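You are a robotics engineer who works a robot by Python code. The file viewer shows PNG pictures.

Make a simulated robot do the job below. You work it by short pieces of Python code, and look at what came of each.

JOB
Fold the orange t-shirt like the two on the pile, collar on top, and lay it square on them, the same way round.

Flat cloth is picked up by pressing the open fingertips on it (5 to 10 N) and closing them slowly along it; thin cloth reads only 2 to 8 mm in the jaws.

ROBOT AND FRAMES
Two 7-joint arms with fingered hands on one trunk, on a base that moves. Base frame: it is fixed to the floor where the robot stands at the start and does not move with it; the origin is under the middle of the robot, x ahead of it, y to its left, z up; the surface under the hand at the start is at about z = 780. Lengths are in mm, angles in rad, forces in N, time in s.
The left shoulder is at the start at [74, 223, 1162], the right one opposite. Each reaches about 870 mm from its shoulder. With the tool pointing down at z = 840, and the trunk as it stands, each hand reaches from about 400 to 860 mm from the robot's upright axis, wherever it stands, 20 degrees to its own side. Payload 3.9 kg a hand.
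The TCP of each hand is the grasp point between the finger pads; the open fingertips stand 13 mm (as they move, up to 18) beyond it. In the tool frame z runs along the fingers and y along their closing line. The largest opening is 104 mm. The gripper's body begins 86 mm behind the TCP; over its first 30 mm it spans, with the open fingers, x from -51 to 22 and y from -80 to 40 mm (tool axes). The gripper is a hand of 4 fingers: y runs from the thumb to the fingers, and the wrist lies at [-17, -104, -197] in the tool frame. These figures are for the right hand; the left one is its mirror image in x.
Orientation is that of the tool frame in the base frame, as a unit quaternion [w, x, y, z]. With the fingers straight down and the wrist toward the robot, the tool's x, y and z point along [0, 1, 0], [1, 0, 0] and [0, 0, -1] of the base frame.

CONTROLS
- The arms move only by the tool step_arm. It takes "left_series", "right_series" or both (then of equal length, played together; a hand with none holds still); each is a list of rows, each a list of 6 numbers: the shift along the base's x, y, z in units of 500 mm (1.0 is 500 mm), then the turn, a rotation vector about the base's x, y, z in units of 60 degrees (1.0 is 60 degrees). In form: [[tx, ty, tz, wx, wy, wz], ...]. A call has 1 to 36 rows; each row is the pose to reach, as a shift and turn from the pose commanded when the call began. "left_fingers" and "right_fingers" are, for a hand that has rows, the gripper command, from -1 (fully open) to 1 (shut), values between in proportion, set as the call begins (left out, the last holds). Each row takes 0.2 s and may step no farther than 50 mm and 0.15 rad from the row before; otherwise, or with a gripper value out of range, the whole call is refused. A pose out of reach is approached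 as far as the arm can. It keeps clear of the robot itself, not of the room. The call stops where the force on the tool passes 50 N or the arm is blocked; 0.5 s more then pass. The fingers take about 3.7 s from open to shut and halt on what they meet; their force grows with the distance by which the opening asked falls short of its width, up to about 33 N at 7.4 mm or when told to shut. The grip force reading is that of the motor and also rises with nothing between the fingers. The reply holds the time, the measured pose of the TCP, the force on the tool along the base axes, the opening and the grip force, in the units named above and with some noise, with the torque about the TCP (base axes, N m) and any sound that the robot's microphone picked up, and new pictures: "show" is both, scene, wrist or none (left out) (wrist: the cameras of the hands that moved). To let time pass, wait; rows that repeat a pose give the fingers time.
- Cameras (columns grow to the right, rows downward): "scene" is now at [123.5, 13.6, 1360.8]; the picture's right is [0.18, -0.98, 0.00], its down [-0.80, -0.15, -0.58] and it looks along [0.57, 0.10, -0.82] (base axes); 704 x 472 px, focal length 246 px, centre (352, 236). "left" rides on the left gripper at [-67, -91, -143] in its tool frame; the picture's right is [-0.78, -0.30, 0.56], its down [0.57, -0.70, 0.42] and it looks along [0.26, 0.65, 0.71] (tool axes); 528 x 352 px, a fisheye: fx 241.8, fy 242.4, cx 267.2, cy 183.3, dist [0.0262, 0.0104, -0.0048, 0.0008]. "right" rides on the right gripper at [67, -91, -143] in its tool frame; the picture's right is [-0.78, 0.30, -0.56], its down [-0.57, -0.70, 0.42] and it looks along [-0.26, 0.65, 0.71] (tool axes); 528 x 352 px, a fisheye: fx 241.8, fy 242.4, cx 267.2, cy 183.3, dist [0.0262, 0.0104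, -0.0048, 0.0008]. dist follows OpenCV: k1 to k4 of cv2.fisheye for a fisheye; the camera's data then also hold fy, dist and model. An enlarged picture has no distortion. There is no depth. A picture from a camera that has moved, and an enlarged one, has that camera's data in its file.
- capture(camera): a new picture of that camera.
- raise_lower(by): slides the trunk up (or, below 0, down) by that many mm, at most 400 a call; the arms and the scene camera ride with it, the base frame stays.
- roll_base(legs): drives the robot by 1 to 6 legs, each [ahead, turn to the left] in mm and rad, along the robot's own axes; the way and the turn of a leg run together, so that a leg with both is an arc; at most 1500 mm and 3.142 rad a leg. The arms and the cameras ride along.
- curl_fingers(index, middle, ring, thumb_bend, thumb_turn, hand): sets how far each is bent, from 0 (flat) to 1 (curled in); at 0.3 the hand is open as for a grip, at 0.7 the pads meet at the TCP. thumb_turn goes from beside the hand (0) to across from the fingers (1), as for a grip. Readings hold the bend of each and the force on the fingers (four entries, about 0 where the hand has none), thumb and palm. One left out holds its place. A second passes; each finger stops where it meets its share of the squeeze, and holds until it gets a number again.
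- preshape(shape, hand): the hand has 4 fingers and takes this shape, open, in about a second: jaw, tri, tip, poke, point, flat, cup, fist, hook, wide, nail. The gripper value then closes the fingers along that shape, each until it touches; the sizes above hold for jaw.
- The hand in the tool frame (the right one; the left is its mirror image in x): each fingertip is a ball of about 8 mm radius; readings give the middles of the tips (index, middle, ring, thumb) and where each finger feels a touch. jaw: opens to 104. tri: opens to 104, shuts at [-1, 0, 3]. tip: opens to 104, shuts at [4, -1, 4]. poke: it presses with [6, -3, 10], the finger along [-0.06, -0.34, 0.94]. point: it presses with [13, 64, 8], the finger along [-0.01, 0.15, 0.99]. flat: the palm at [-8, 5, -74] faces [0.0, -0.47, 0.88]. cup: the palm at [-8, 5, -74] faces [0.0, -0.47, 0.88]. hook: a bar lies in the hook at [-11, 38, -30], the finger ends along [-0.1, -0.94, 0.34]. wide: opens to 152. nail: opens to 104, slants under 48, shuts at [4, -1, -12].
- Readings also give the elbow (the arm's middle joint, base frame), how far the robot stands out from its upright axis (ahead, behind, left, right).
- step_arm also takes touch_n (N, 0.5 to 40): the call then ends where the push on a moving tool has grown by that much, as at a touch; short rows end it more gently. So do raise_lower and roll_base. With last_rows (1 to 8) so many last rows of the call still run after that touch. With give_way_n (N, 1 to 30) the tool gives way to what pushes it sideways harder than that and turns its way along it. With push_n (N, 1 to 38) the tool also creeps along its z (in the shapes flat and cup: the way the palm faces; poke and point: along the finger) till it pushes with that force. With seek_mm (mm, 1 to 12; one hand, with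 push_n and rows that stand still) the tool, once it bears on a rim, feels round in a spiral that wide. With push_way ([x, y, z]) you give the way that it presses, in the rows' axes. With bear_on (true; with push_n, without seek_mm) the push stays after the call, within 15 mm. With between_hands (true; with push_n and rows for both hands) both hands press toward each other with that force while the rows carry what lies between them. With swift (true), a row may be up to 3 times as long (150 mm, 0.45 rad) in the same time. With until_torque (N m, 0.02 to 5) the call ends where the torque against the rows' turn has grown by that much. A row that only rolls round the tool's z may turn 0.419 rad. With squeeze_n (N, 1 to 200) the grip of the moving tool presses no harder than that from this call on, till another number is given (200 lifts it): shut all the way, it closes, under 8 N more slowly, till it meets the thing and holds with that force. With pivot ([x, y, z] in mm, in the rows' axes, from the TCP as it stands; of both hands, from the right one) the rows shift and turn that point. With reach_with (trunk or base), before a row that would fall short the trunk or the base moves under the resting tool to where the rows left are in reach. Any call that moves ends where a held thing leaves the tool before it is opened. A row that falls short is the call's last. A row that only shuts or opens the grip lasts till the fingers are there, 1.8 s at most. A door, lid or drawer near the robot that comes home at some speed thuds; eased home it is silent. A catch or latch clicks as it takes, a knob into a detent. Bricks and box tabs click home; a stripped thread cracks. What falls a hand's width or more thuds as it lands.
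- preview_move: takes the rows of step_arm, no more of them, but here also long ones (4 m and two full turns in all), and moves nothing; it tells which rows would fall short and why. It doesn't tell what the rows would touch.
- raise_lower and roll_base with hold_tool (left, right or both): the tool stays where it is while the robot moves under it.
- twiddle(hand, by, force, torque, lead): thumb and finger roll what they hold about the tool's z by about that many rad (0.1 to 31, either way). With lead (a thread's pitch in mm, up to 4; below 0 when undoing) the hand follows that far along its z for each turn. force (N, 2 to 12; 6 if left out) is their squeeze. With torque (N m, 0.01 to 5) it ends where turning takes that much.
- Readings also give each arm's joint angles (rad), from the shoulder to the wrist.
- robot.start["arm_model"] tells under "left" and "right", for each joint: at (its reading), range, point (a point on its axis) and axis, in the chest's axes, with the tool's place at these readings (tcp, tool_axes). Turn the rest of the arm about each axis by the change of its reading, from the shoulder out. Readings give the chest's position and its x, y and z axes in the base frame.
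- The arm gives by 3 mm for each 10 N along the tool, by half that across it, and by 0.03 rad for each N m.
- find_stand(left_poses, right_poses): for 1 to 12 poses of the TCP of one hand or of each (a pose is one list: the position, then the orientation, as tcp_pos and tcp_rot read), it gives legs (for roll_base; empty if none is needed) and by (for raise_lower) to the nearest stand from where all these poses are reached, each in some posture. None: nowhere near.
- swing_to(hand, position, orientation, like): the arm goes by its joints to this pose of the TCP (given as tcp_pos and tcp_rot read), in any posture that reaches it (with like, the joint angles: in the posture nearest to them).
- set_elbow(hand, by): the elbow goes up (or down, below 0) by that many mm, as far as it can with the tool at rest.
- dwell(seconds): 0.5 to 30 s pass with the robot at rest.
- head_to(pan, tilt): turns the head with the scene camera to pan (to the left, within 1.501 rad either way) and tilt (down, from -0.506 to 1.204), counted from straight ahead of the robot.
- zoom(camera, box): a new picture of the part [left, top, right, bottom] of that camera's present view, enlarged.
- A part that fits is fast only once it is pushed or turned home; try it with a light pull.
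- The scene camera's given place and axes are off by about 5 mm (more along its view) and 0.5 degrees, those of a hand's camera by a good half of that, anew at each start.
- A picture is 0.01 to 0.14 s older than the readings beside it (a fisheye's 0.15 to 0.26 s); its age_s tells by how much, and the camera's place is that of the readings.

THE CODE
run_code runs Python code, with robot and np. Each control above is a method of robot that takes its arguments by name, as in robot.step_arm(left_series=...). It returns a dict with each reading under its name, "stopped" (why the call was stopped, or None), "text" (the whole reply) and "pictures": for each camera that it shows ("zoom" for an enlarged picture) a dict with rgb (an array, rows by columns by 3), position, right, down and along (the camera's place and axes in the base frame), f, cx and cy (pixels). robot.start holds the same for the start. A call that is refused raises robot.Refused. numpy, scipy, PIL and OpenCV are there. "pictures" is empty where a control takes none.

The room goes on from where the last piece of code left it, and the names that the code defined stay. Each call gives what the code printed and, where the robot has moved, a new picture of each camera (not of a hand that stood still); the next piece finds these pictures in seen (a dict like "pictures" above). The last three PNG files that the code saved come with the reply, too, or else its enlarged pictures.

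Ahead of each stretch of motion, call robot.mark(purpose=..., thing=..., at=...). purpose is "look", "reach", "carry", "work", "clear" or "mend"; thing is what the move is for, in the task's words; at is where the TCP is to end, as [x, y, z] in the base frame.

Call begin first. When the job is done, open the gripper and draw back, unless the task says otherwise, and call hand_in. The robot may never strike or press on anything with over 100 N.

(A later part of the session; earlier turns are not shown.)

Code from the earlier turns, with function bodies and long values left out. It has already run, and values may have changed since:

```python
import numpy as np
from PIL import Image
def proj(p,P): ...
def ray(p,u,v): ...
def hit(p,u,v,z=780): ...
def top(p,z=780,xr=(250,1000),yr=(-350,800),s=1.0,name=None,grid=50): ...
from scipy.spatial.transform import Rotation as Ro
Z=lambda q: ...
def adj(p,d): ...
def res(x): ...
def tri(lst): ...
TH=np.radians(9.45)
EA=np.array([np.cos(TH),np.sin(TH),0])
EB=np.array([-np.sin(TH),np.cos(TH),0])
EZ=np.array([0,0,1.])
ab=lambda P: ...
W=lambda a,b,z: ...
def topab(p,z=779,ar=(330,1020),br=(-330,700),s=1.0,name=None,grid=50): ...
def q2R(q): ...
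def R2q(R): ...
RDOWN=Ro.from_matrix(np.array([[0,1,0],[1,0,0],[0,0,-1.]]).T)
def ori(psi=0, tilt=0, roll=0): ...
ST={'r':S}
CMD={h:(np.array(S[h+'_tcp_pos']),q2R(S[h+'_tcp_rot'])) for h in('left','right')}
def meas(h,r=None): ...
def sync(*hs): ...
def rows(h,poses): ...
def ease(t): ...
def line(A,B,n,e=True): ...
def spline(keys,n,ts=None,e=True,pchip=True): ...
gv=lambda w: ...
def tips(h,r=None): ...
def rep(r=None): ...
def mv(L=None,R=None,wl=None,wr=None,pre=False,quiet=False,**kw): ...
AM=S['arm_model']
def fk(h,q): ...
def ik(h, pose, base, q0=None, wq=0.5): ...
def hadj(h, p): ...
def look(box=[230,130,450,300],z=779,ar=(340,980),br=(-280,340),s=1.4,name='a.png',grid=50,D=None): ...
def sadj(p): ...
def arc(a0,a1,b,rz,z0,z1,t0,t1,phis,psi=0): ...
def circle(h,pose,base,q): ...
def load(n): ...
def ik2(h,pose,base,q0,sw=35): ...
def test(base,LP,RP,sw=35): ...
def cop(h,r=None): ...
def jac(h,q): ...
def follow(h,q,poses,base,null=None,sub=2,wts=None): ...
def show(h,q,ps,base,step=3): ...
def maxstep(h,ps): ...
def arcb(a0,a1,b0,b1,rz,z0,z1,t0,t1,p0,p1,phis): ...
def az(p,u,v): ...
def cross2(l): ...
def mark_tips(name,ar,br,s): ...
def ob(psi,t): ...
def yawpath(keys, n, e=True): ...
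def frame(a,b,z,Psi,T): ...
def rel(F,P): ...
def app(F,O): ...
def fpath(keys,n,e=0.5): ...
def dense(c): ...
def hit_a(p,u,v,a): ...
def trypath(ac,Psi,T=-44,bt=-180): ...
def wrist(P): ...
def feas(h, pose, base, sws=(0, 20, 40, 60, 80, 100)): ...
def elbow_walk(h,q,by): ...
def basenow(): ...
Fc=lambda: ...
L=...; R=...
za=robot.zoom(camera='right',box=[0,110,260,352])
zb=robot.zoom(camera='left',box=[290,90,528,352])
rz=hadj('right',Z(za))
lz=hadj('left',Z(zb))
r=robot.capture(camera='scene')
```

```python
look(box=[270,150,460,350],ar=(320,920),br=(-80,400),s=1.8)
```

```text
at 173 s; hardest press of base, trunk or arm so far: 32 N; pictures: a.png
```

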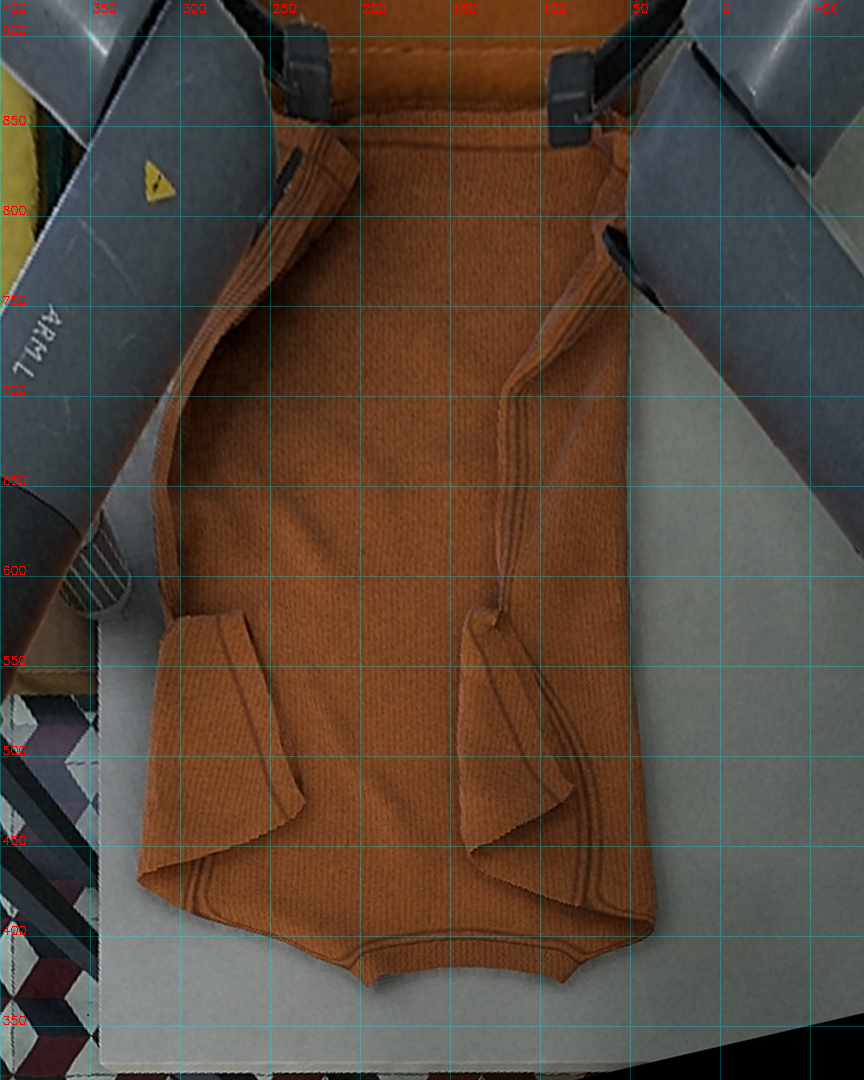

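```python
pl=robot.capture(camera='left')['pictures']['left']; pr=robot.capture(camera='right')['pictures']['right']; ps=robot.capture(camera='scene')['pictures']['scene']
Image.fromarray(pl['rgb']).resize((1056,704),Image.BICUBIC).save('l.png'); Image.fromarray(pr['rgb']).resize((1056,704),Image.BICUBIC).save('r.png'); Image.fromarray(ps['rgb']).resize((1408,944),Image.BICUBIC).save('s.png')
rep()
```

```text
t 173.5 stopped None base [46.2, 138.1, 0.227] chest z 1182.3
left ab [852.7 245.6 880.7] err [ 0.5  0.6 -0.4] 0.2 F [0.0, -0.1, 0.4] w 49.9 gf 0.0 ff [0.1, 0.1, 0.0, 0.0, 0.0, 0.0]
   tips [[880.1, 228.0, 892.4], [885.1, 247.6, 894.0], [888.5, 268.0, 899.6], [826.2, 254.5, 862.3]] q [0.716, 0.271, -0.592, 1.133, 0.009, -0.559, 0.552] elb [345. 402. 987.]
right ab [848.   63.6 878.5] err [ 0.2  0.6 -0.4] 0.3 F [-0.2, -0.1, 0.0] w 49.4 gf 0.1 ff [0.0, 0.1, 0.1, 0.0, 0.0, 0.0]
   tips [[874.8, 81.1, 890.0], [880.0, 60.8, 892.0], [883.1, 40.4, 898.4], [820.4, 54.9, 859.6]] q [0.634, 0.36, -0.621, 1.246, -0.147, -0.62, 0.771] elb [ 359. -142.  976.]
at 173 s; hardest press of base, trunk or arm so far: 32 N; pictures: l.png, r.png, s.png
```

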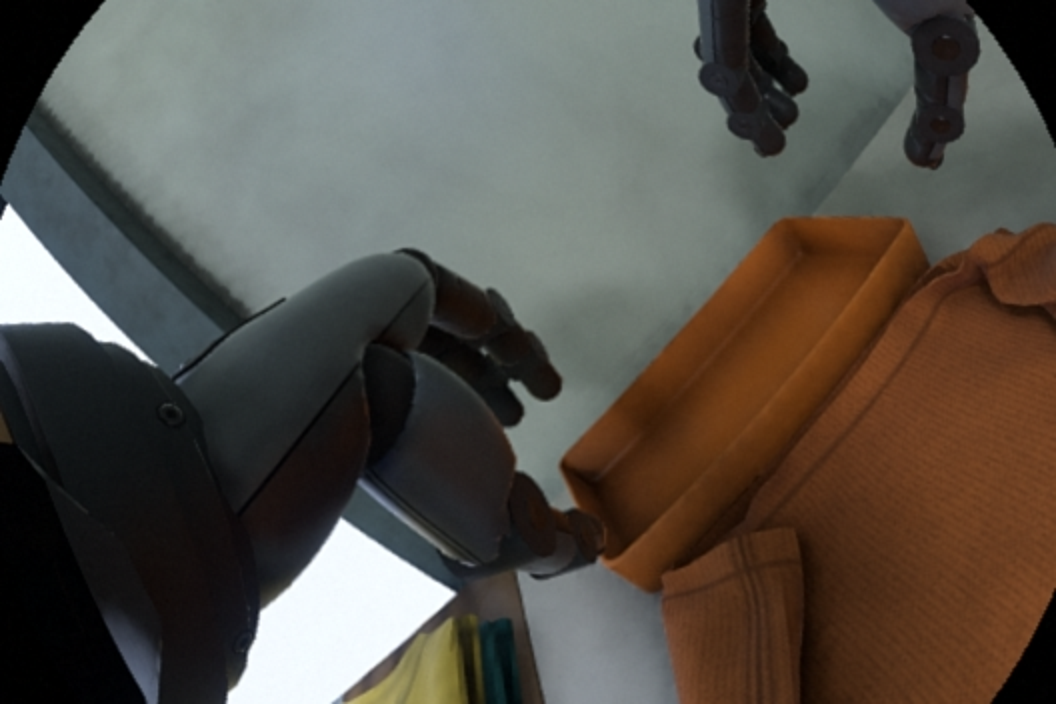

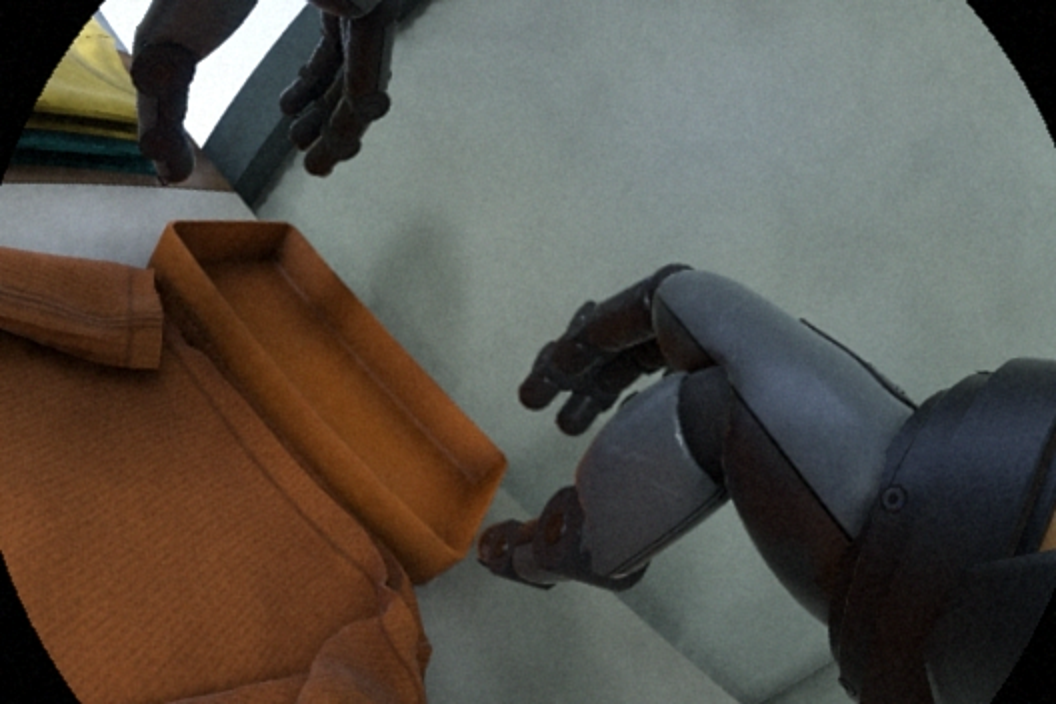

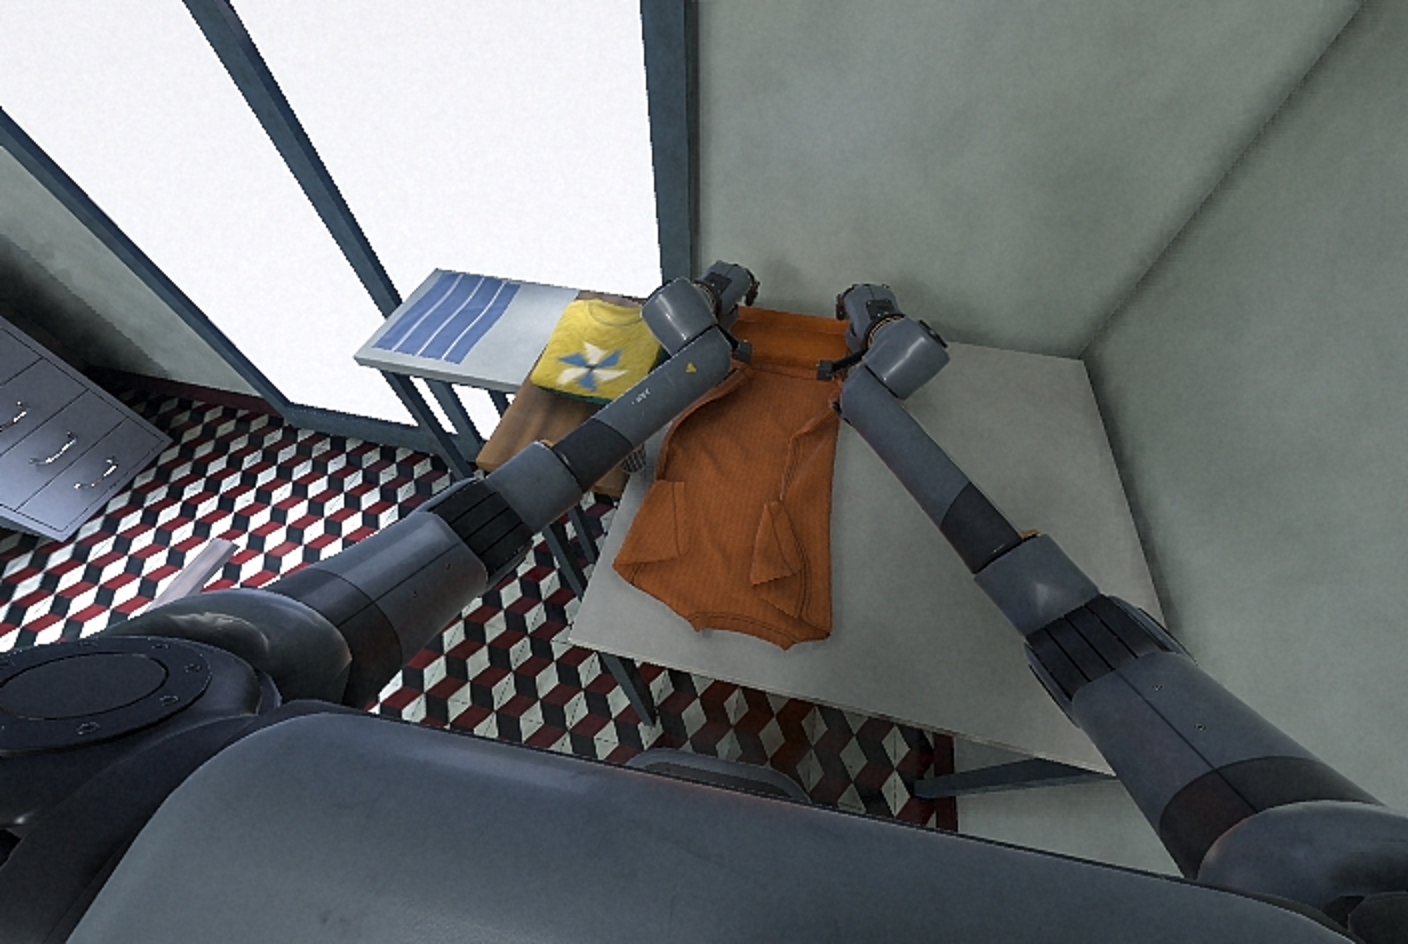

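```python
zl=Z(robot.zoom(camera='left',box=[408,80,528,200])); zr=Z(robot.zoom(camera='right',box=[110,250,250,352])); zs=Z(robot.zoom(camera='scene',box=[300,170,440,330]))
Image.fromarray(zl['rgb']).save('l.png'); Image.fromarray(zr['rgb']).save('r.png'); Image.fromarray(zs['rgb']).save('s.png')
print(zl['rgb'].shape,zr['rgb'].shape,zs['rgb'].shape)
import glob; print(sorted(glob.glob('*_*.*'))[-12:])
```

```text
(528, 528, 3) (528, 528, 3) (472, 704, 3)
['t_left.png', 't_right.png', 't_scene.png']
at 173 s; hardest press of base, trunk or arm so far: 32 N; pictures: l.png, r.png, s.png
```

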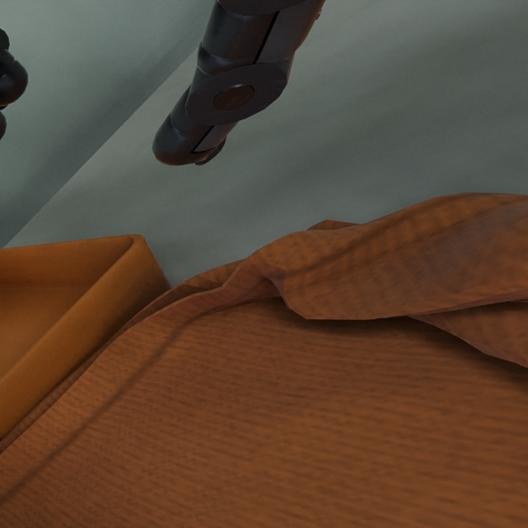

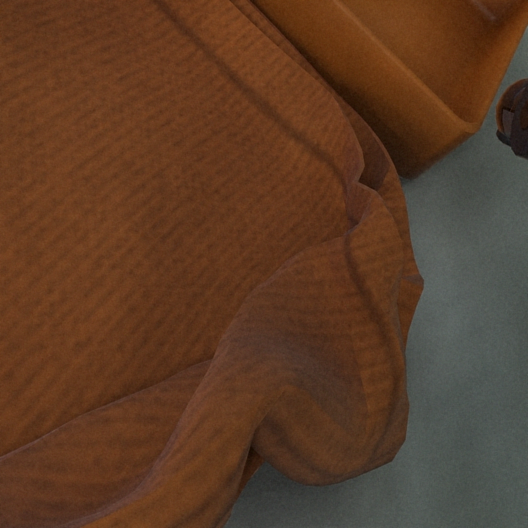

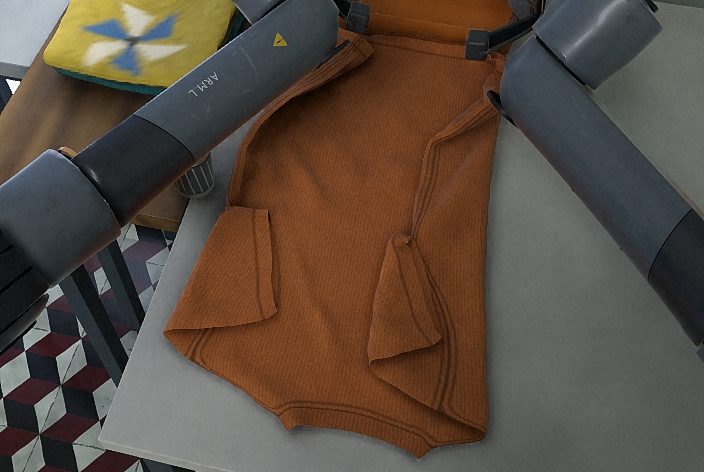

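```python
zl=hadj('left',zl); zr=hadj('right',zr)
zr2=hadj('right',Z(robot.zoom(camera='right',box=[60,200,300,352])))
topab(zr2,z=790,ar=(700,900),br=(-40,180),s=4,name='r.png',grid=20)
topab(zl,z=790,ar=(700,900),br=(-40,180),s=4,name='l.png',grid=20)
zl2=hadj('left',Z(robot.zoom(camera='left',box=[300,230,440,352]))); Image.fromarray(zl2['rgb']).save('s.png')
print(ab(zl['position']),ab(zr['position']))
print(sorted(glob.glob('pics/*'))[-16:])
```

```text
[690.97855269 206.5927613  954.11042092] [684.39484436 103.90160012 952.42900924]
['pics/252_left.json', 'pics/252_left.png', 'pics/253_right.json', 'pics/253_right.png', 'pics/254_scene.json', 'pics/254_scene.png', 'pics/255_zoom.json', 'pics/255_zoom.png', 'pics/256_zoom.json', 'pics/256_zoom.png', 'pics/257_zoom.json', 'pics/257_zoom.png', 'pics/258_zoom.json', 'pics/258_zoom.png', 'pics/259_zoom.json', 'pics/259_zoom.png']
at 173 s; hardest press of base, trunk or arm so far: 32 N; pictures: r.png, l.png, s.png
```

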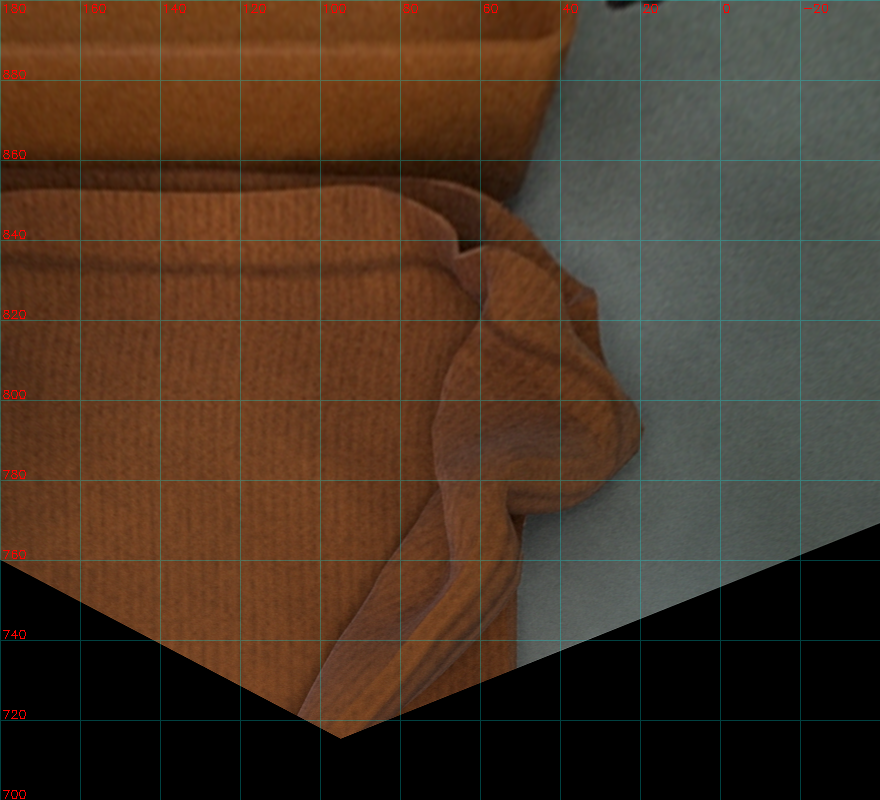

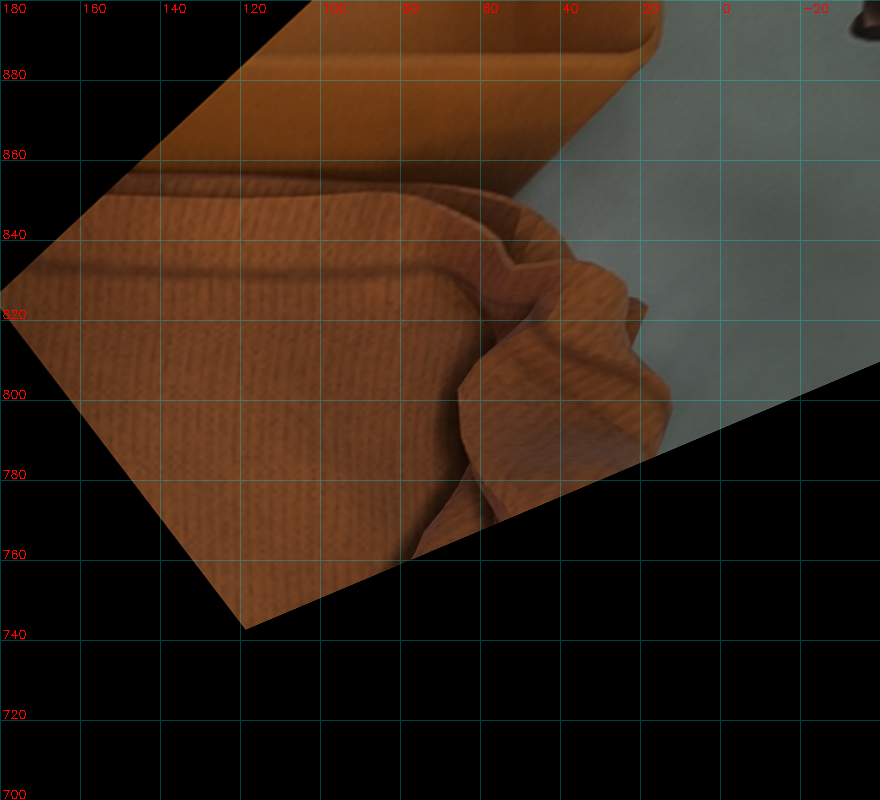

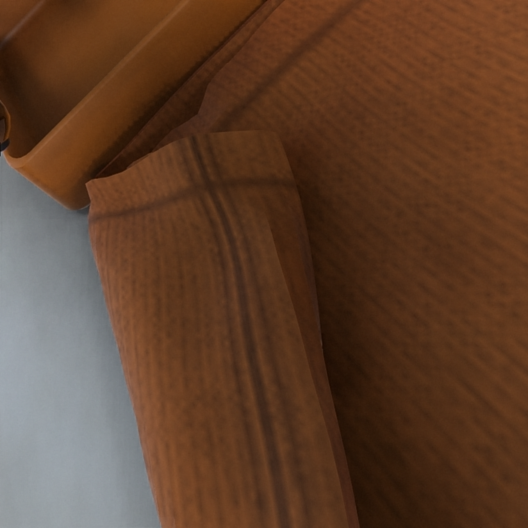

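```python
sync(); B=basenow(); print(B)
print([np.round(r_,2).tolist() for r_ in AM['left']['range']]); print([np.round(r_,2).tolist() for r_ in AM['right']['range']])
def cur(h):
    p,R=CMD[h]; v=(Ro.from_rotvec(-EZ*TH)*R*RDOWN.inv()).as_euler('ZYX',degrees=True); return tuple(np.round(ab(p),1))+(round(v[0],1),round(v[1],1)),round(v[2],1)
print(cur('left'),cur('right'))
qL=ST['r']['left_joint angles']; qR=ST['r']['right_joint angles']
L1=yawpath([cur('left')[0],(760,215,875,-35,-18),(560,105,850,-72,-3),(492,76,806,-80,0)],20)
R1=yawpath([cur('right')[0],(790,66,865,12,-12),(765,68,808,10,0)],20)
q1=show('left',qL,L1,B); q2=show('right',qR,R1,B)
L2=yawpath([(492,76,797,-80,0),(467,-9,797,-80,0)],6); R2=yawpath([(765,68,797,10,0),(740,-17,797,10,0)],6)
q1=show('left',q1,L2,B); q2=show('right',q2,R2,B)
L3=yawpath([(467,-9,800,-80,0),(470,300,800,-80,0)],12); q1=show('left',q1,L3,B)
R3=yawpath([(740,-17,800,10,0),(770,-60,800,10,0),(810,35,830,20,0),(700,200,830,70,0),(690,205,795,75,0)],16); q2=show('right',q2,R3,B)
```

```text
(np.float64(69.08576547020225), np.float64(128.19675116552764), np.float64(3.417501088561977), np.float64(1182.3))
[[-1.15, 2.97], [-0.4, 2.57], [-2.57, 2.57], [0.03, 2.51], [-2.86, 2.86], [-2.01, 2.01], [-3.0, 3.0]]
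[[-1.15, 2.97], [-0.4, 2.57], [-2.57, 2.57], [0.03, 2.51], [-2.86, 2.86], [-2.01, 2.01], [-3.0, 3.0]]
((np.float64(852.7), np.float64(245.6), np.float64(880.7), np.float64(-16.9), np.float64(-28.1)), np.float64(7.4)) ((np.float64(848.0), np.float64(63.6), np.float64(878.5), np.float64(16.9), np.float64(-29.2)), np.float64(-7.4))
  l 0 [843. 243. 880.] [ 0.72  0.37 -0.64  1.21  0.33 -0.53  0.43] elb [345. 428. 996.] wr [ 676.  318. 1008.] 0.0
  l 3 [800. 230. 878.] [ 0.71  0.51 -0.72  1.4   0.58 -0.63  0.3 ] elb [ 336.  464. 1004.] wr [ 656.  323. 1021.] 0.0
  l 6 [742. 207. 874.] [ 0.7   0.62 -0.79  1.59  0.8  -0.73  0.15] elb [ 327.  494. 1015.] wr [ 631.  317. 1033.] 0.0
  l 9 [678. 172. 868.] [ 0.71  0.68 -0.85  1.74  0.97 -0.83  0.01] elb [ 325.  507. 1024.] wr [ 604.  292. 1041.] 0.0
  l 12 [613. 133. 860.] [ 0.73  0.68 -0.93  1.86  1.04 -0.93 -0.07] elb [ 328.  506. 1027.] wr [ 572.  252. 1044.] 0.0
  l 15 [552. 101. 847.] [ 0.73  0.66 -1.01  1.96  1.03 -0.99 -0.1 ] elb [ 329.  499. 1022.] wr [ 535.  214. 1039.] 0.0
  l 18 [503.  81. 815.] [ 0.69  0.63 -1.11  2.    0.96 -1.   -0.11] elb [ 321.  491. 1007.] wr [ 499.  188. 1011.] 0.0
  l 19 [492.  76. 806.] [ 0.68  0.62 -1.14  2.    0.93 -0.99 -0.11] elb [ 319.  489. 1003.] wr [ 490.  182. 1003.] 0.0
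  min elbow b 428 max err 0.0 min j2 0.37 min j6 -1.0
  r 0 [844.  64. 878.] [ 0.63  0.42 -0.63  1.29  0.06 -0.57  0.71] elb [ 359. -157.  982.] wr [ 672.   -5. 1002.] 0.0
  r 3 [829.  64. 877.] [ 0.63  0.44 -0.64  1.36  0.11 -0.7   0.71] elb [ 358. -162.  983.] wr [ 664.    2. 1014.] 0.0
  r 6 [810.  65. 873.] [ 0.63  0.45 -0.65  1.42  0.16 -0.83  0.7 ] elb [ 358. -165.  984.] wr [ 656.   10. 1026.] 0.0
  r 9 [794.  66. 867.] [ 0.64  0.45 -0.66  1.45  0.22 -0.96  0.69] elb [ 360. -164.  985.] wr [ 653.   18. 1034.] 0.0
  r 12 [781.  67. 855.] [ 0.65  0.44 -0.67  1.45  0.27 -1.05  0.69] elb [ 363. -160.  987.] wr [ 655.   25. 1034.] 0.0
  r 15 [771.  67. 833.] [ 0.66  0.42 -0.68  1.41  0.3  -1.09  0.68] elb [ 364. -154.  986.] wr [ 659.   30. 1022.] 0.0
  r 18 [766.  68. 813.] [ 0.67  0.4  -0.69  1.36  0.33 -1.1   0.67] elb [ 366. -148.  985.] wr [ 664.   33. 1008.] 0.0
  r 19 [765.  68. 808.] [ 0.67  0.39 -0.7   1.34  0.33 -1.1   0.67] elb [ 366. -146.  985.] wr [ 665.   33. 1005.] 0.0
  min elbow b -165 max err 0.0 min j2 0.39 min j6 -1.1
  l 0 [489.  66. 797.] [ 0.68  0.58 -1.16  1.98  0.9  -0.98 -0.1 ] elb [319. 481. 998.] wr [487. 172. 994.] 0.0
  l 3 [474.  16. 797.] [ 0.7   0.44 -1.21  1.91  0.81 -1.01 -0.01] elb [329. 443. 986.] wr [473. 122. 994.] 0.0
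  l 5 [467.  -9. 797.] [ 0.71  0.37 -1.23  1.87  0.77 -1.02  0.03] elb [333. 422. 982.] wr [465.  97. 994.] 0.0
  min elbow b 422 max err 0.0 min j2 0.37 min j6 -1.02
  r 0 [762.  58. 797.] [ 0.64  0.41 -0.69  1.35  0.33 -1.07  0.67] elb [ 360. -153.  981.] wr [662.  23. 994.] 0.0
  r 3 [747.   8. 797.] [ 0.55  0.51 -0.64  1.48  0.38 -1.07  0.62] elb [ 339. -189.  977.] wr [647. -26. 994.] 0.0
  r 5 [740. -17. 797.] [ 0.5   0.57 -0.61  1.53  0.4  -1.07  0.59] elb [ 327. -207.  976.] wr [640. -52. 994.] 0.0
  min elbow b -207 max err 0.0 min j2 0.41 min j6 -1.08
  l 0 [467.   7. 800.] [ 0.7   0.42 -1.22  1.92  0.78 -1.02  0.02] elb [330. 436. 984.] wr [466. 113. 997.] 0.0
  l 3 [468.  83. 800.] [ 0.63  0.65 -1.16  2.08  0.87 -0.99 -0.08] elb [304. 501. 998.] wr [466. 188. 997.] 0.0
  l 6 [469. 178. 800.] [ 0.55  0.94 -1.06  2.2   1.06 -0.91 -0.25] elb [ 264.  569. 1036.] wr [467. 283. 997.] 0.0
  l 9 [470. 263. 800.] [ 0.48  1.19 -0.96  2.24  1.32 -0.82 -0.49] elb [ 227.  611. 1083.] wr [468. 369. 997.] 0.0
  l 11 [470. 300. 800.] [ 0.45  1.29 -0.92  2.23  1.45 -0.79 -0.62] elb [ 212.  623. 1104.] wr [468. 406. 997.] 0.0
  min elbow b 436 max err 0.0 min j2 0.42 min j6 -1.02
  r 0 [754. -42. 800.] [ 0.52  0.6  -0.59  1.48  0.47 -1.04  0.53] elb [ 332. -213.  984.] wr [654. -77. 997.] 0.0
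  r 3 [797. -24. 815.] [ 0.68  0.54 -0.62  1.28  0.56 -1.    0.43] elb [ 370. -186. 1005.] wr [ 699.  -64. 1011.] 0.0
  r 6 [803.  70. 830.] [ 0.83  0.42 -0.69  1.17  0.67 -0.98  0.25] elb [ 400. -140. 1023.] wr [ 718.    8. 1027.] 0.0
  r 9 [756. 148. 830.] [ 0.84  0.38 -0.75  1.25  0.86 -1.01 -0.04] elb [ 401. -128. 1021.] wr [ 698.   59. 1027.] 0.0
  r 12 [708. 194. 830.] [ 0.85  0.36 -0.79  1.31  1.03 -1.06 -0.31] elb [ 402. -122. 1021.] wr [ 682.   92. 1027.] 0.0
  r 15 [690. 205. 795.] [ 0.84  0.32 -0.82  1.24  1.12 -1.04 -0.51] elb [ 398. -112. 1014.] wr [679. 100. 992.] 0.0
  r 15 [690. 205. 795.] [ 0.84  0.32 -0.82  1.24  1.12 -1.04 -0.51] elb [ 398. -112. 1014.] wr [679. 100. 992.] 0.0
  min elbow b -214 max err 0.0 min j2 0.32 min j6 -1.07
at 173 s; hardest press of base, trunk or arm so far: 32 N; pictures: none, as the robot has not moved
```

```python
robot.mark(purpose='mend',thing='orange t-shirt',at=W(492,76,800).round().tolist())
L1=yawpath([(852.7,245.6,880.7,-16,-28),(760,215,875,-35,-18),(560,105,850,-72,-3),(492,76,808,-80,0)],20)
R1=yawpath([(848,63.6,878.5,16,-29),(790,66,865,12,-12),(765,68,810,10,0)],20)
# blend out the small start roll
def blend0(h,ps,n=6):
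    d=(CMD[h][1]*ps[0][1].inv()).as_rotvec(); out=[]
    for i,(p,R) in enumerate(ps):
        k=max(0,1-(i+1)/n); out.append((p,Ro.from_rotvec(d*k)*R))
    return out
L1=blend0('left',L1); R1=blend0('right',R1)
print(maxstep('left',L1),maxstep('right',R1))
r=mv(L1,R1,wl=14,wr=50)
look(box=[270,150,460,350],ar=(320,920),br=(-120,400),s=1.6); mark_tips('a.png',(320,920),(-120,400),1.6)
```

```text
(np.float64(25.8), 0.088) (np.float64(7.7), 0.039)
t 177.8 stopped None base [46.2, 138.1, 0.227] chest z 1181.8
left ab [491.7  75.  807.5] err [-0.3 -1.  -0.5] 0.1 F [0.0, 0.2, 0.4] w 14.9 gf 0.0 ff [0.1, 0.1, 0.0, 0.0, 0.1, 0.1]
   tips [[486.6, 59.3, 803.9], [504.9, 62.3, 803.5], [525.2, 65.6, 807.7], [488.5, 90.7, 804.7]] q [0.663, 0.6, -1.115, 2.007, 0.925, -1.021, -0.119] elb [316. 487. 997.]
right ab [765.7  67.5 809.4] err [ 0.7 -0.5 -0.6] 0.4 F [-0.1, -0.1, 0.3] w 49.4 gf 0.0 ff [0.0, 0.0, 0.0, 0.0, 0.0, 0.0]
   tips [[795.9, 82.6, 805.4], [799.8, 61.9, 804.9], [804.2, 41.2, 809.2], [731.8, 61.4, 807.2]] q [0.67, 0.386, -0.682, 1.342, 0.339, -1.107, 0.656] elb [ 366. -145.  984.]
at 178 s; hardest press of base, trunk or arm so far: 32 N; pictures: scene, right, left, a.png
```

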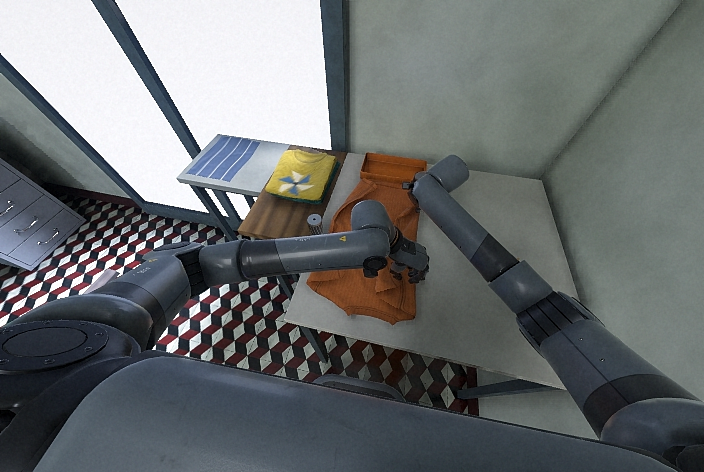

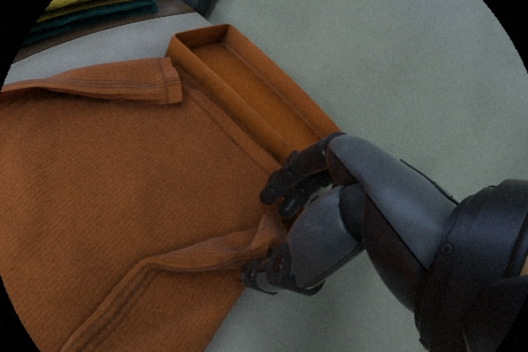

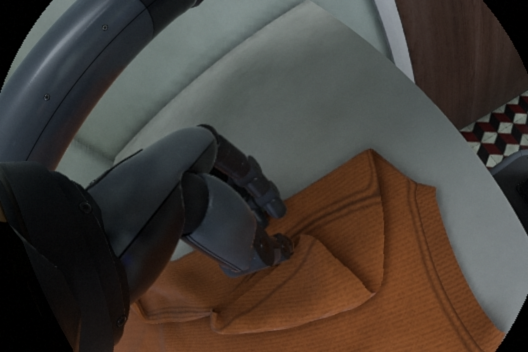

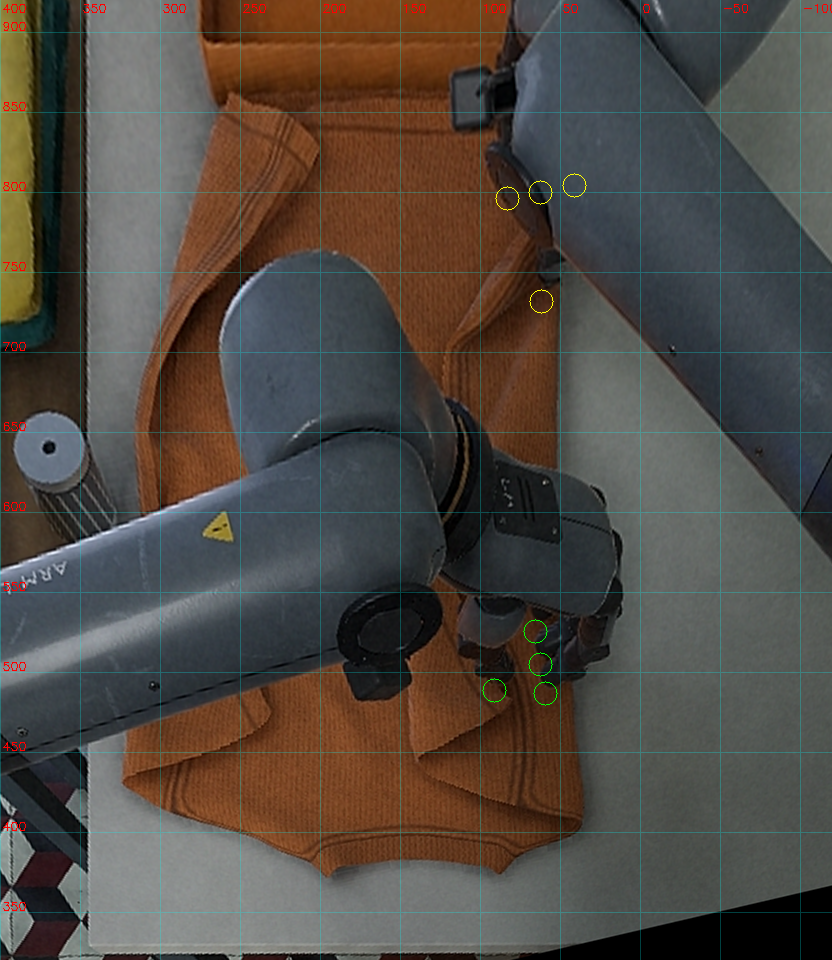

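```python
robot.mark(purpose='mend',thing='orange t-shirt',at=W(467,-9,797).round().tolist())
PL=(W(492,76,801),ori(-80,4)); PR=(W(765,68,800),ori(10,0))
r=mv(line(CMD['left'],PL,2)+[PL]*3,line(CMD['right'],PR,2)+[PR]*3,push_n=4)
def setz(*hs,dz=-1.5):
    for h in hs:
        p,R=CMD[h]; m=meas(h)[0]; CMD[h]=(np.array([p[0],p[1],m[2]+dz]),R)
setz('left','right',dz=-2)
D=-25*EA-85*EB
Ls=line(CMD['left'],(CMD['left'][0]+D,CMD['left'][1]),10); Rs=line(CMD['right'],(CMD['right'][0]+D,CMD['right'][1]),10)
if not r['stopped']:
    r=mv(Ls,Rs,push_n=4); setz('left','right',dz=-2)
look(box=[290,150,480,350],ar=(320,920),br=(-160,360),s=1.6); mark_tips('a.png',(320,920),(-160,360),1.6)
```

```text
t 179.5 stopped None base [46.2, 138.1, 0.227] chest z 1181.5
left ab [492.1  75.4 798.3] err [ 0.1 -0.6 -2.7] 0.1 F [-0.2, 0.1, 4.8] w 11.8 gf 0.0 ff [0.0, 0.1, 0.1, 0.1, 0.0, 0.0]
   tips [[486.4, 60.3, 792.9], [505.2, 63.0, 793.3], [525.6, 66.1, 797.4], [489.9, 89.6, 796.6]] q [0.695, 0.565, -1.143, 1.963, 0.915, -1.072, -0.096] elb [325. 476. 999.]
right ab [765.4  67.7 796.7] err [ 0.4 -0.3 -3.3] 0.3 F [0.2, -0.6, 3.2] w 50.2 gf 0.1 ff [0.1, 0.0, 0.2, 0.0, 0.0, 0.0]
   tips [[795.7, 82.9, 792.9], [799.6, 62.1, 792.5], [803.9, 41.5, 796.8], [731.6, 61.6, 794.3]] q [0.661, 0.375, -0.693, 1.312, 0.323, -1.072, 0.66] elb [ 365. -143.  982.]
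t 182.0 stopped None base [46.2, 138.1, 0.227] chest z 1181.5
left ab [466.7  -9.7 795.9] err [-0.3 -0.7 -0.4] 0.1 F [0.9, 2.0, 6.1] w 6.7 gf 0.9 ff [0.0, 0.0, 0.0, 0.1, 0.0, 0.1]
   tips [[460.1, -16.3, 793.4], [478.9, -16.0, 791.7], [497.8, -9.6, 796.1], [465.2, 1.3, 795.0]] q [0.744, 0.33, -1.232, 1.838, 0.778, -1.098, 0.044] elb [340. 409. 983.]
right ab [740.9 -15.9 797.5] err [0.9 1.1 2.8] 0.4 F [-0.3, 0.8, 4.0] w 49.7 gf 0.1 ff [0.0, 0.1, 0.1, 0.1, 0.1, 0.0]
   tips [[771.2, -0.7, 793.7], [775.1, -21.4, 793.3], [779.5, -42.1, 797.6], [707.8, -20.6, 794.7]] q [0.497, 0.55, -0.593, 1.522, 0.398, -1.073, 0.565] elb [ 326. -203.  973.]
at 182 s; hardest press of base, trunk or arm so far: 32 N; pictures: scene, right, left, a.png
```

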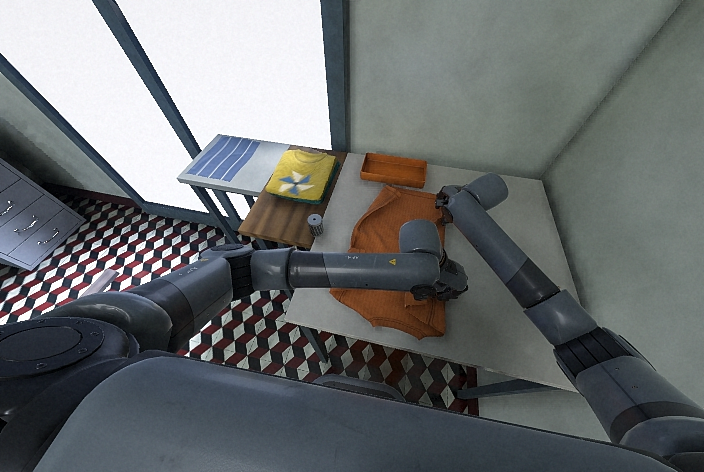

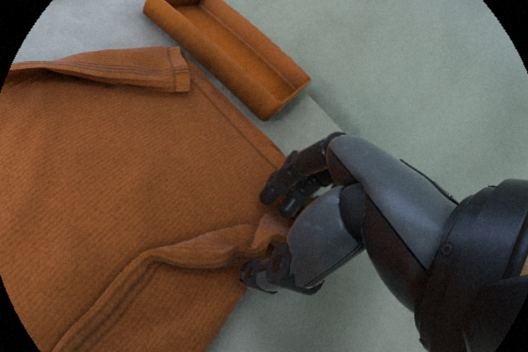

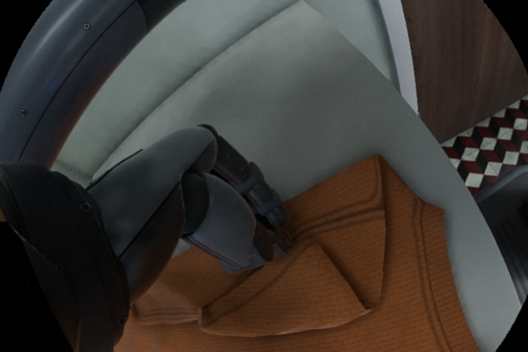

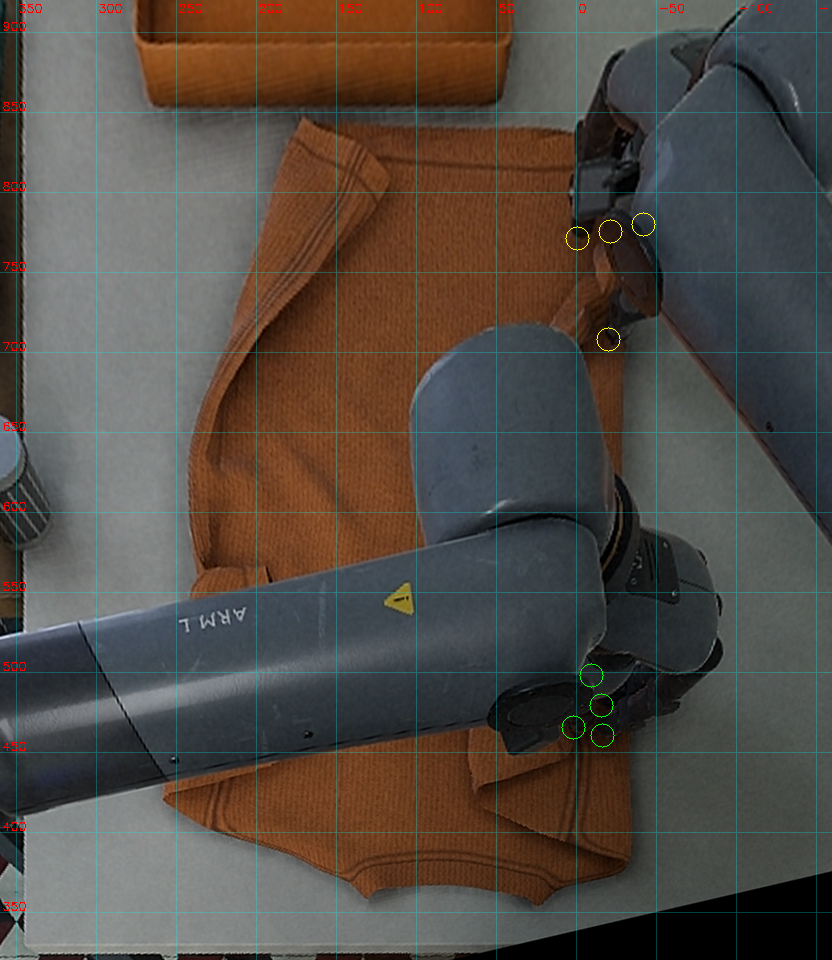

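```python
robot.mark(purpose='work',thing='orange t-shirt sleeve',at=np.round(meas('left')[0]).tolist())
r=robot.curl_fingers(thumb_bend=0.18,hand='left'); ST['r']=r; rep(r)
pl=robot.capture(camera='left')['pictures']['left']
zl=hadj('left',Z(robot.zoom(camera='left',box=[120,130,460,352]))); Image.fromarray(zl['rgb']).resize((1056,704)).save('l.png')
topab(zl,z=785,ar=(340,620),br=(-80,200),s=3,name='a.png',grid=20); mark_tips('a.png',(340,620),(-80,200),3)
```

```text
t 183.3 stopped None base [46.2, 138.1, 0.227] chest z 1181.5
left ab [466.4 -10.2 795.3] err [-0.6 -1.2  1.4] 0.2 F [-0.1, 0.2, 4.7] w 53.0 gf 0.1 ff [0.0, 0.0, 0.0, 0.0, 0.0, 0.0]
   tips [[461.0, -17.8, 790.8], [478.5, -16.5, 791.1], [497.0, -8.5, 795.3], [462.4, 48.9, 799.2]] q [0.742, 0.328, -1.234, 1.836, 0.778, -1.096, 0.042] elb [340. 409. 983.]
right ab [740.7 -16.4 797.3] err [0.7 0.6 1.8] 0.4 F [-0.3, 0.8, 3.9] w 49.9 gf 0.0 ff [0.0, 0.0, 0.1, 0.1, 0.0, 0.1]
   tips [[770.9, -1.3, 793.5], [774.8, -22.0, 793.1], [779.2, -42.6, 797.4], [706.4, -23.0, 794.4]] q [0.499, 0.55, -0.593, 1.522, 0.398, -1.073, 0.565] elb [ 326. -203.  973.]
at 184 s; hardest press of base, trunk or arm so far: 32 N; pictures: scene, left, l.png, a.png
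```

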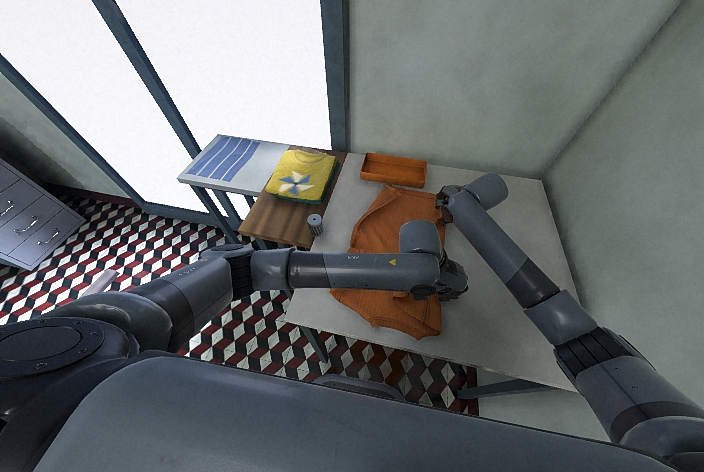

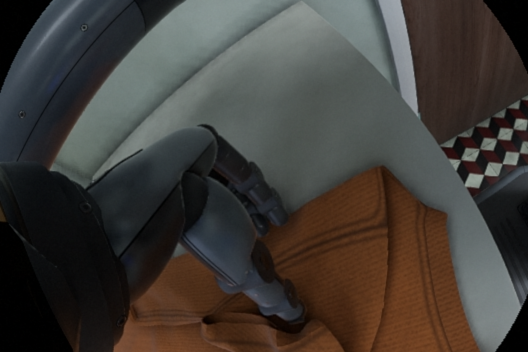

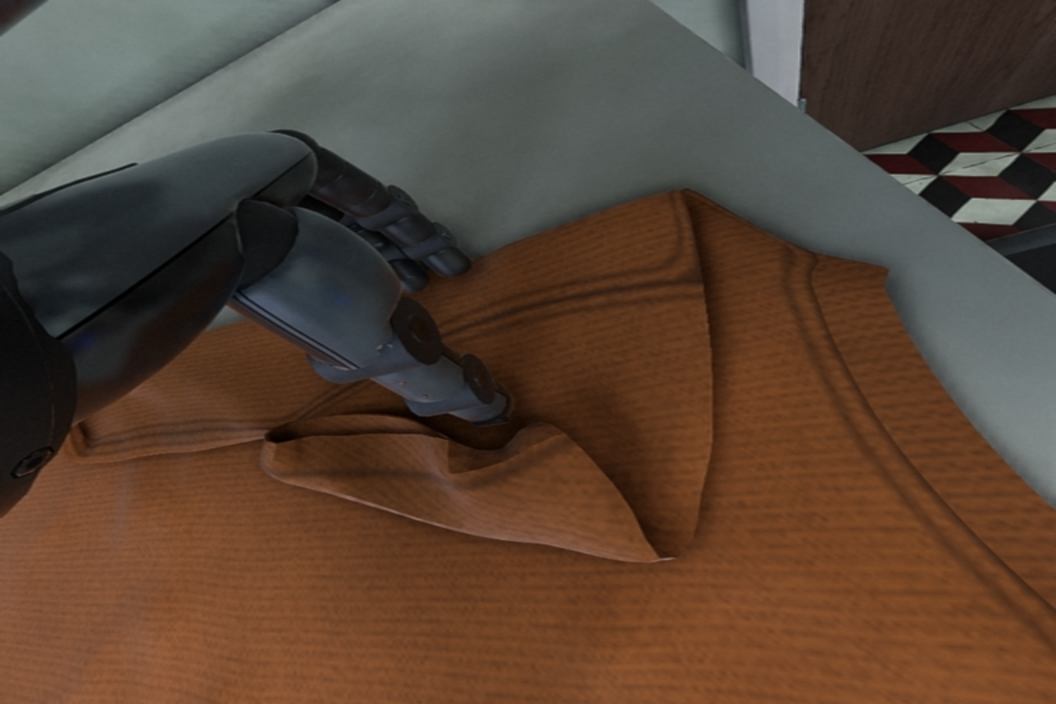

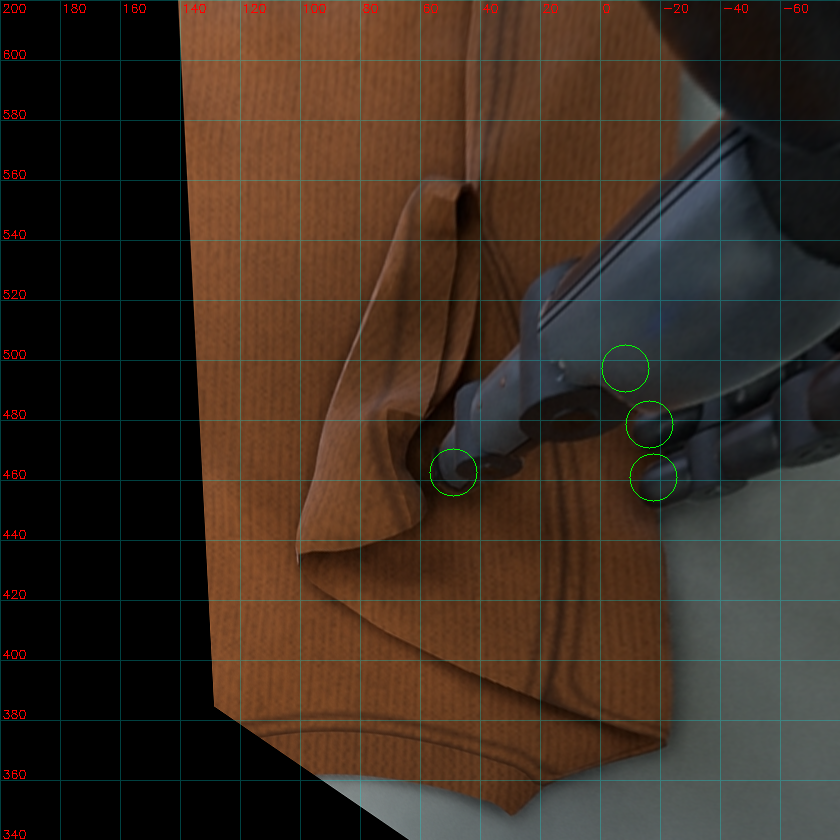

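```python
sync('left'); tth=np.array(ST['r']['left_fingertips'][3]); print(tth)
def bytip(t,keys,n,e=True):
    ps=yawpath(keys,n,e); return [(p-R.apply(t),R) for p,R in ps]
robot.mark(purpose='work',thing='orange t-shirt sleeve',at=W(475,120,805).round().tolist())
Ls=bytip(tth,[(462.4,48.9,799.2,-80,4),(464,58,800,-81,-8),(470,90,799,-83,-13),(476,150,797.5,-85,-13)],11)
for p,R in Ls: print(np.round(ab(p+R.apply(ST['r']['left_fingertips'][1]))),end=' ')
r=mv(Ls)
zl=hadj('left',Z(robot.zoom(camera='left',box=[120,130,460,352]))); Image.fromarray(zl['rgb']).resize((1056,704)).save('l.png')
look(box=[290,150,480,350],ar=(320,920),br=(-160,360),s=1.6); mark_tips('a.png',(320,920),(-160,360),1.6)
```

```text
[  6.3 -59.    0.1]
[479. -16. 795.] [479. -15. 799.] [479. -11. 804.] [479.  -5. 807.] [481.   5. 810.] [482.  18. 811.] [483.  32. 811.] [484.  47. 810.] [485.  61. 810.] [486.  74. 810.] [486.  84. 809.] t 185.6 stopped stopped in row 6 (left hand): the held thing left the tool; the commanded pose is now the measured one base [46.2, 138.1, 0.227] chest z 1181.3
left ab [468.1  18.2 810.2] err [ -6.6 -74.   -0.7] 3.3 F [-0.2, 0.4, 0.3] w 63.8 gf 0.1 ff [0.1, 0.1, 0.0, 0.0, 0.0, 0.1]
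   tips [[460.9, 7.5, 808.2], [480.5, 8.8, 808.9], [498.8, 19.0, 811.2], [466.5, 86.2, 800.8]] q [0.597, 0.536, -1.152, 2.002, 0.867, -0.824, -0.147] elb [302. 473. 977.]
right ab [740.7 -16.1 798.1] err [0.7 0.9 2.6] 0.4 F [0.1, 0.2, 2.4] w 49.7 gf 0.2 ff [0.1, 0.1, 0.0, 0.0, 0.0, 0.0]
   tips [[771.0, -1.0, 794.4], [774.9, -21.7, 794.0], [779.2, -42.3, 798.3], [706.4, -22.7, 795.1]] q [0.496, 0.552, -0.593, 1.527, 0.394, -1.073, 0.567] elb [ 326. -203.  973.]
at 186 s; hardest press of base, trunk or arm so far: 32 N; pictures: scene, left, l.png, a.png
```

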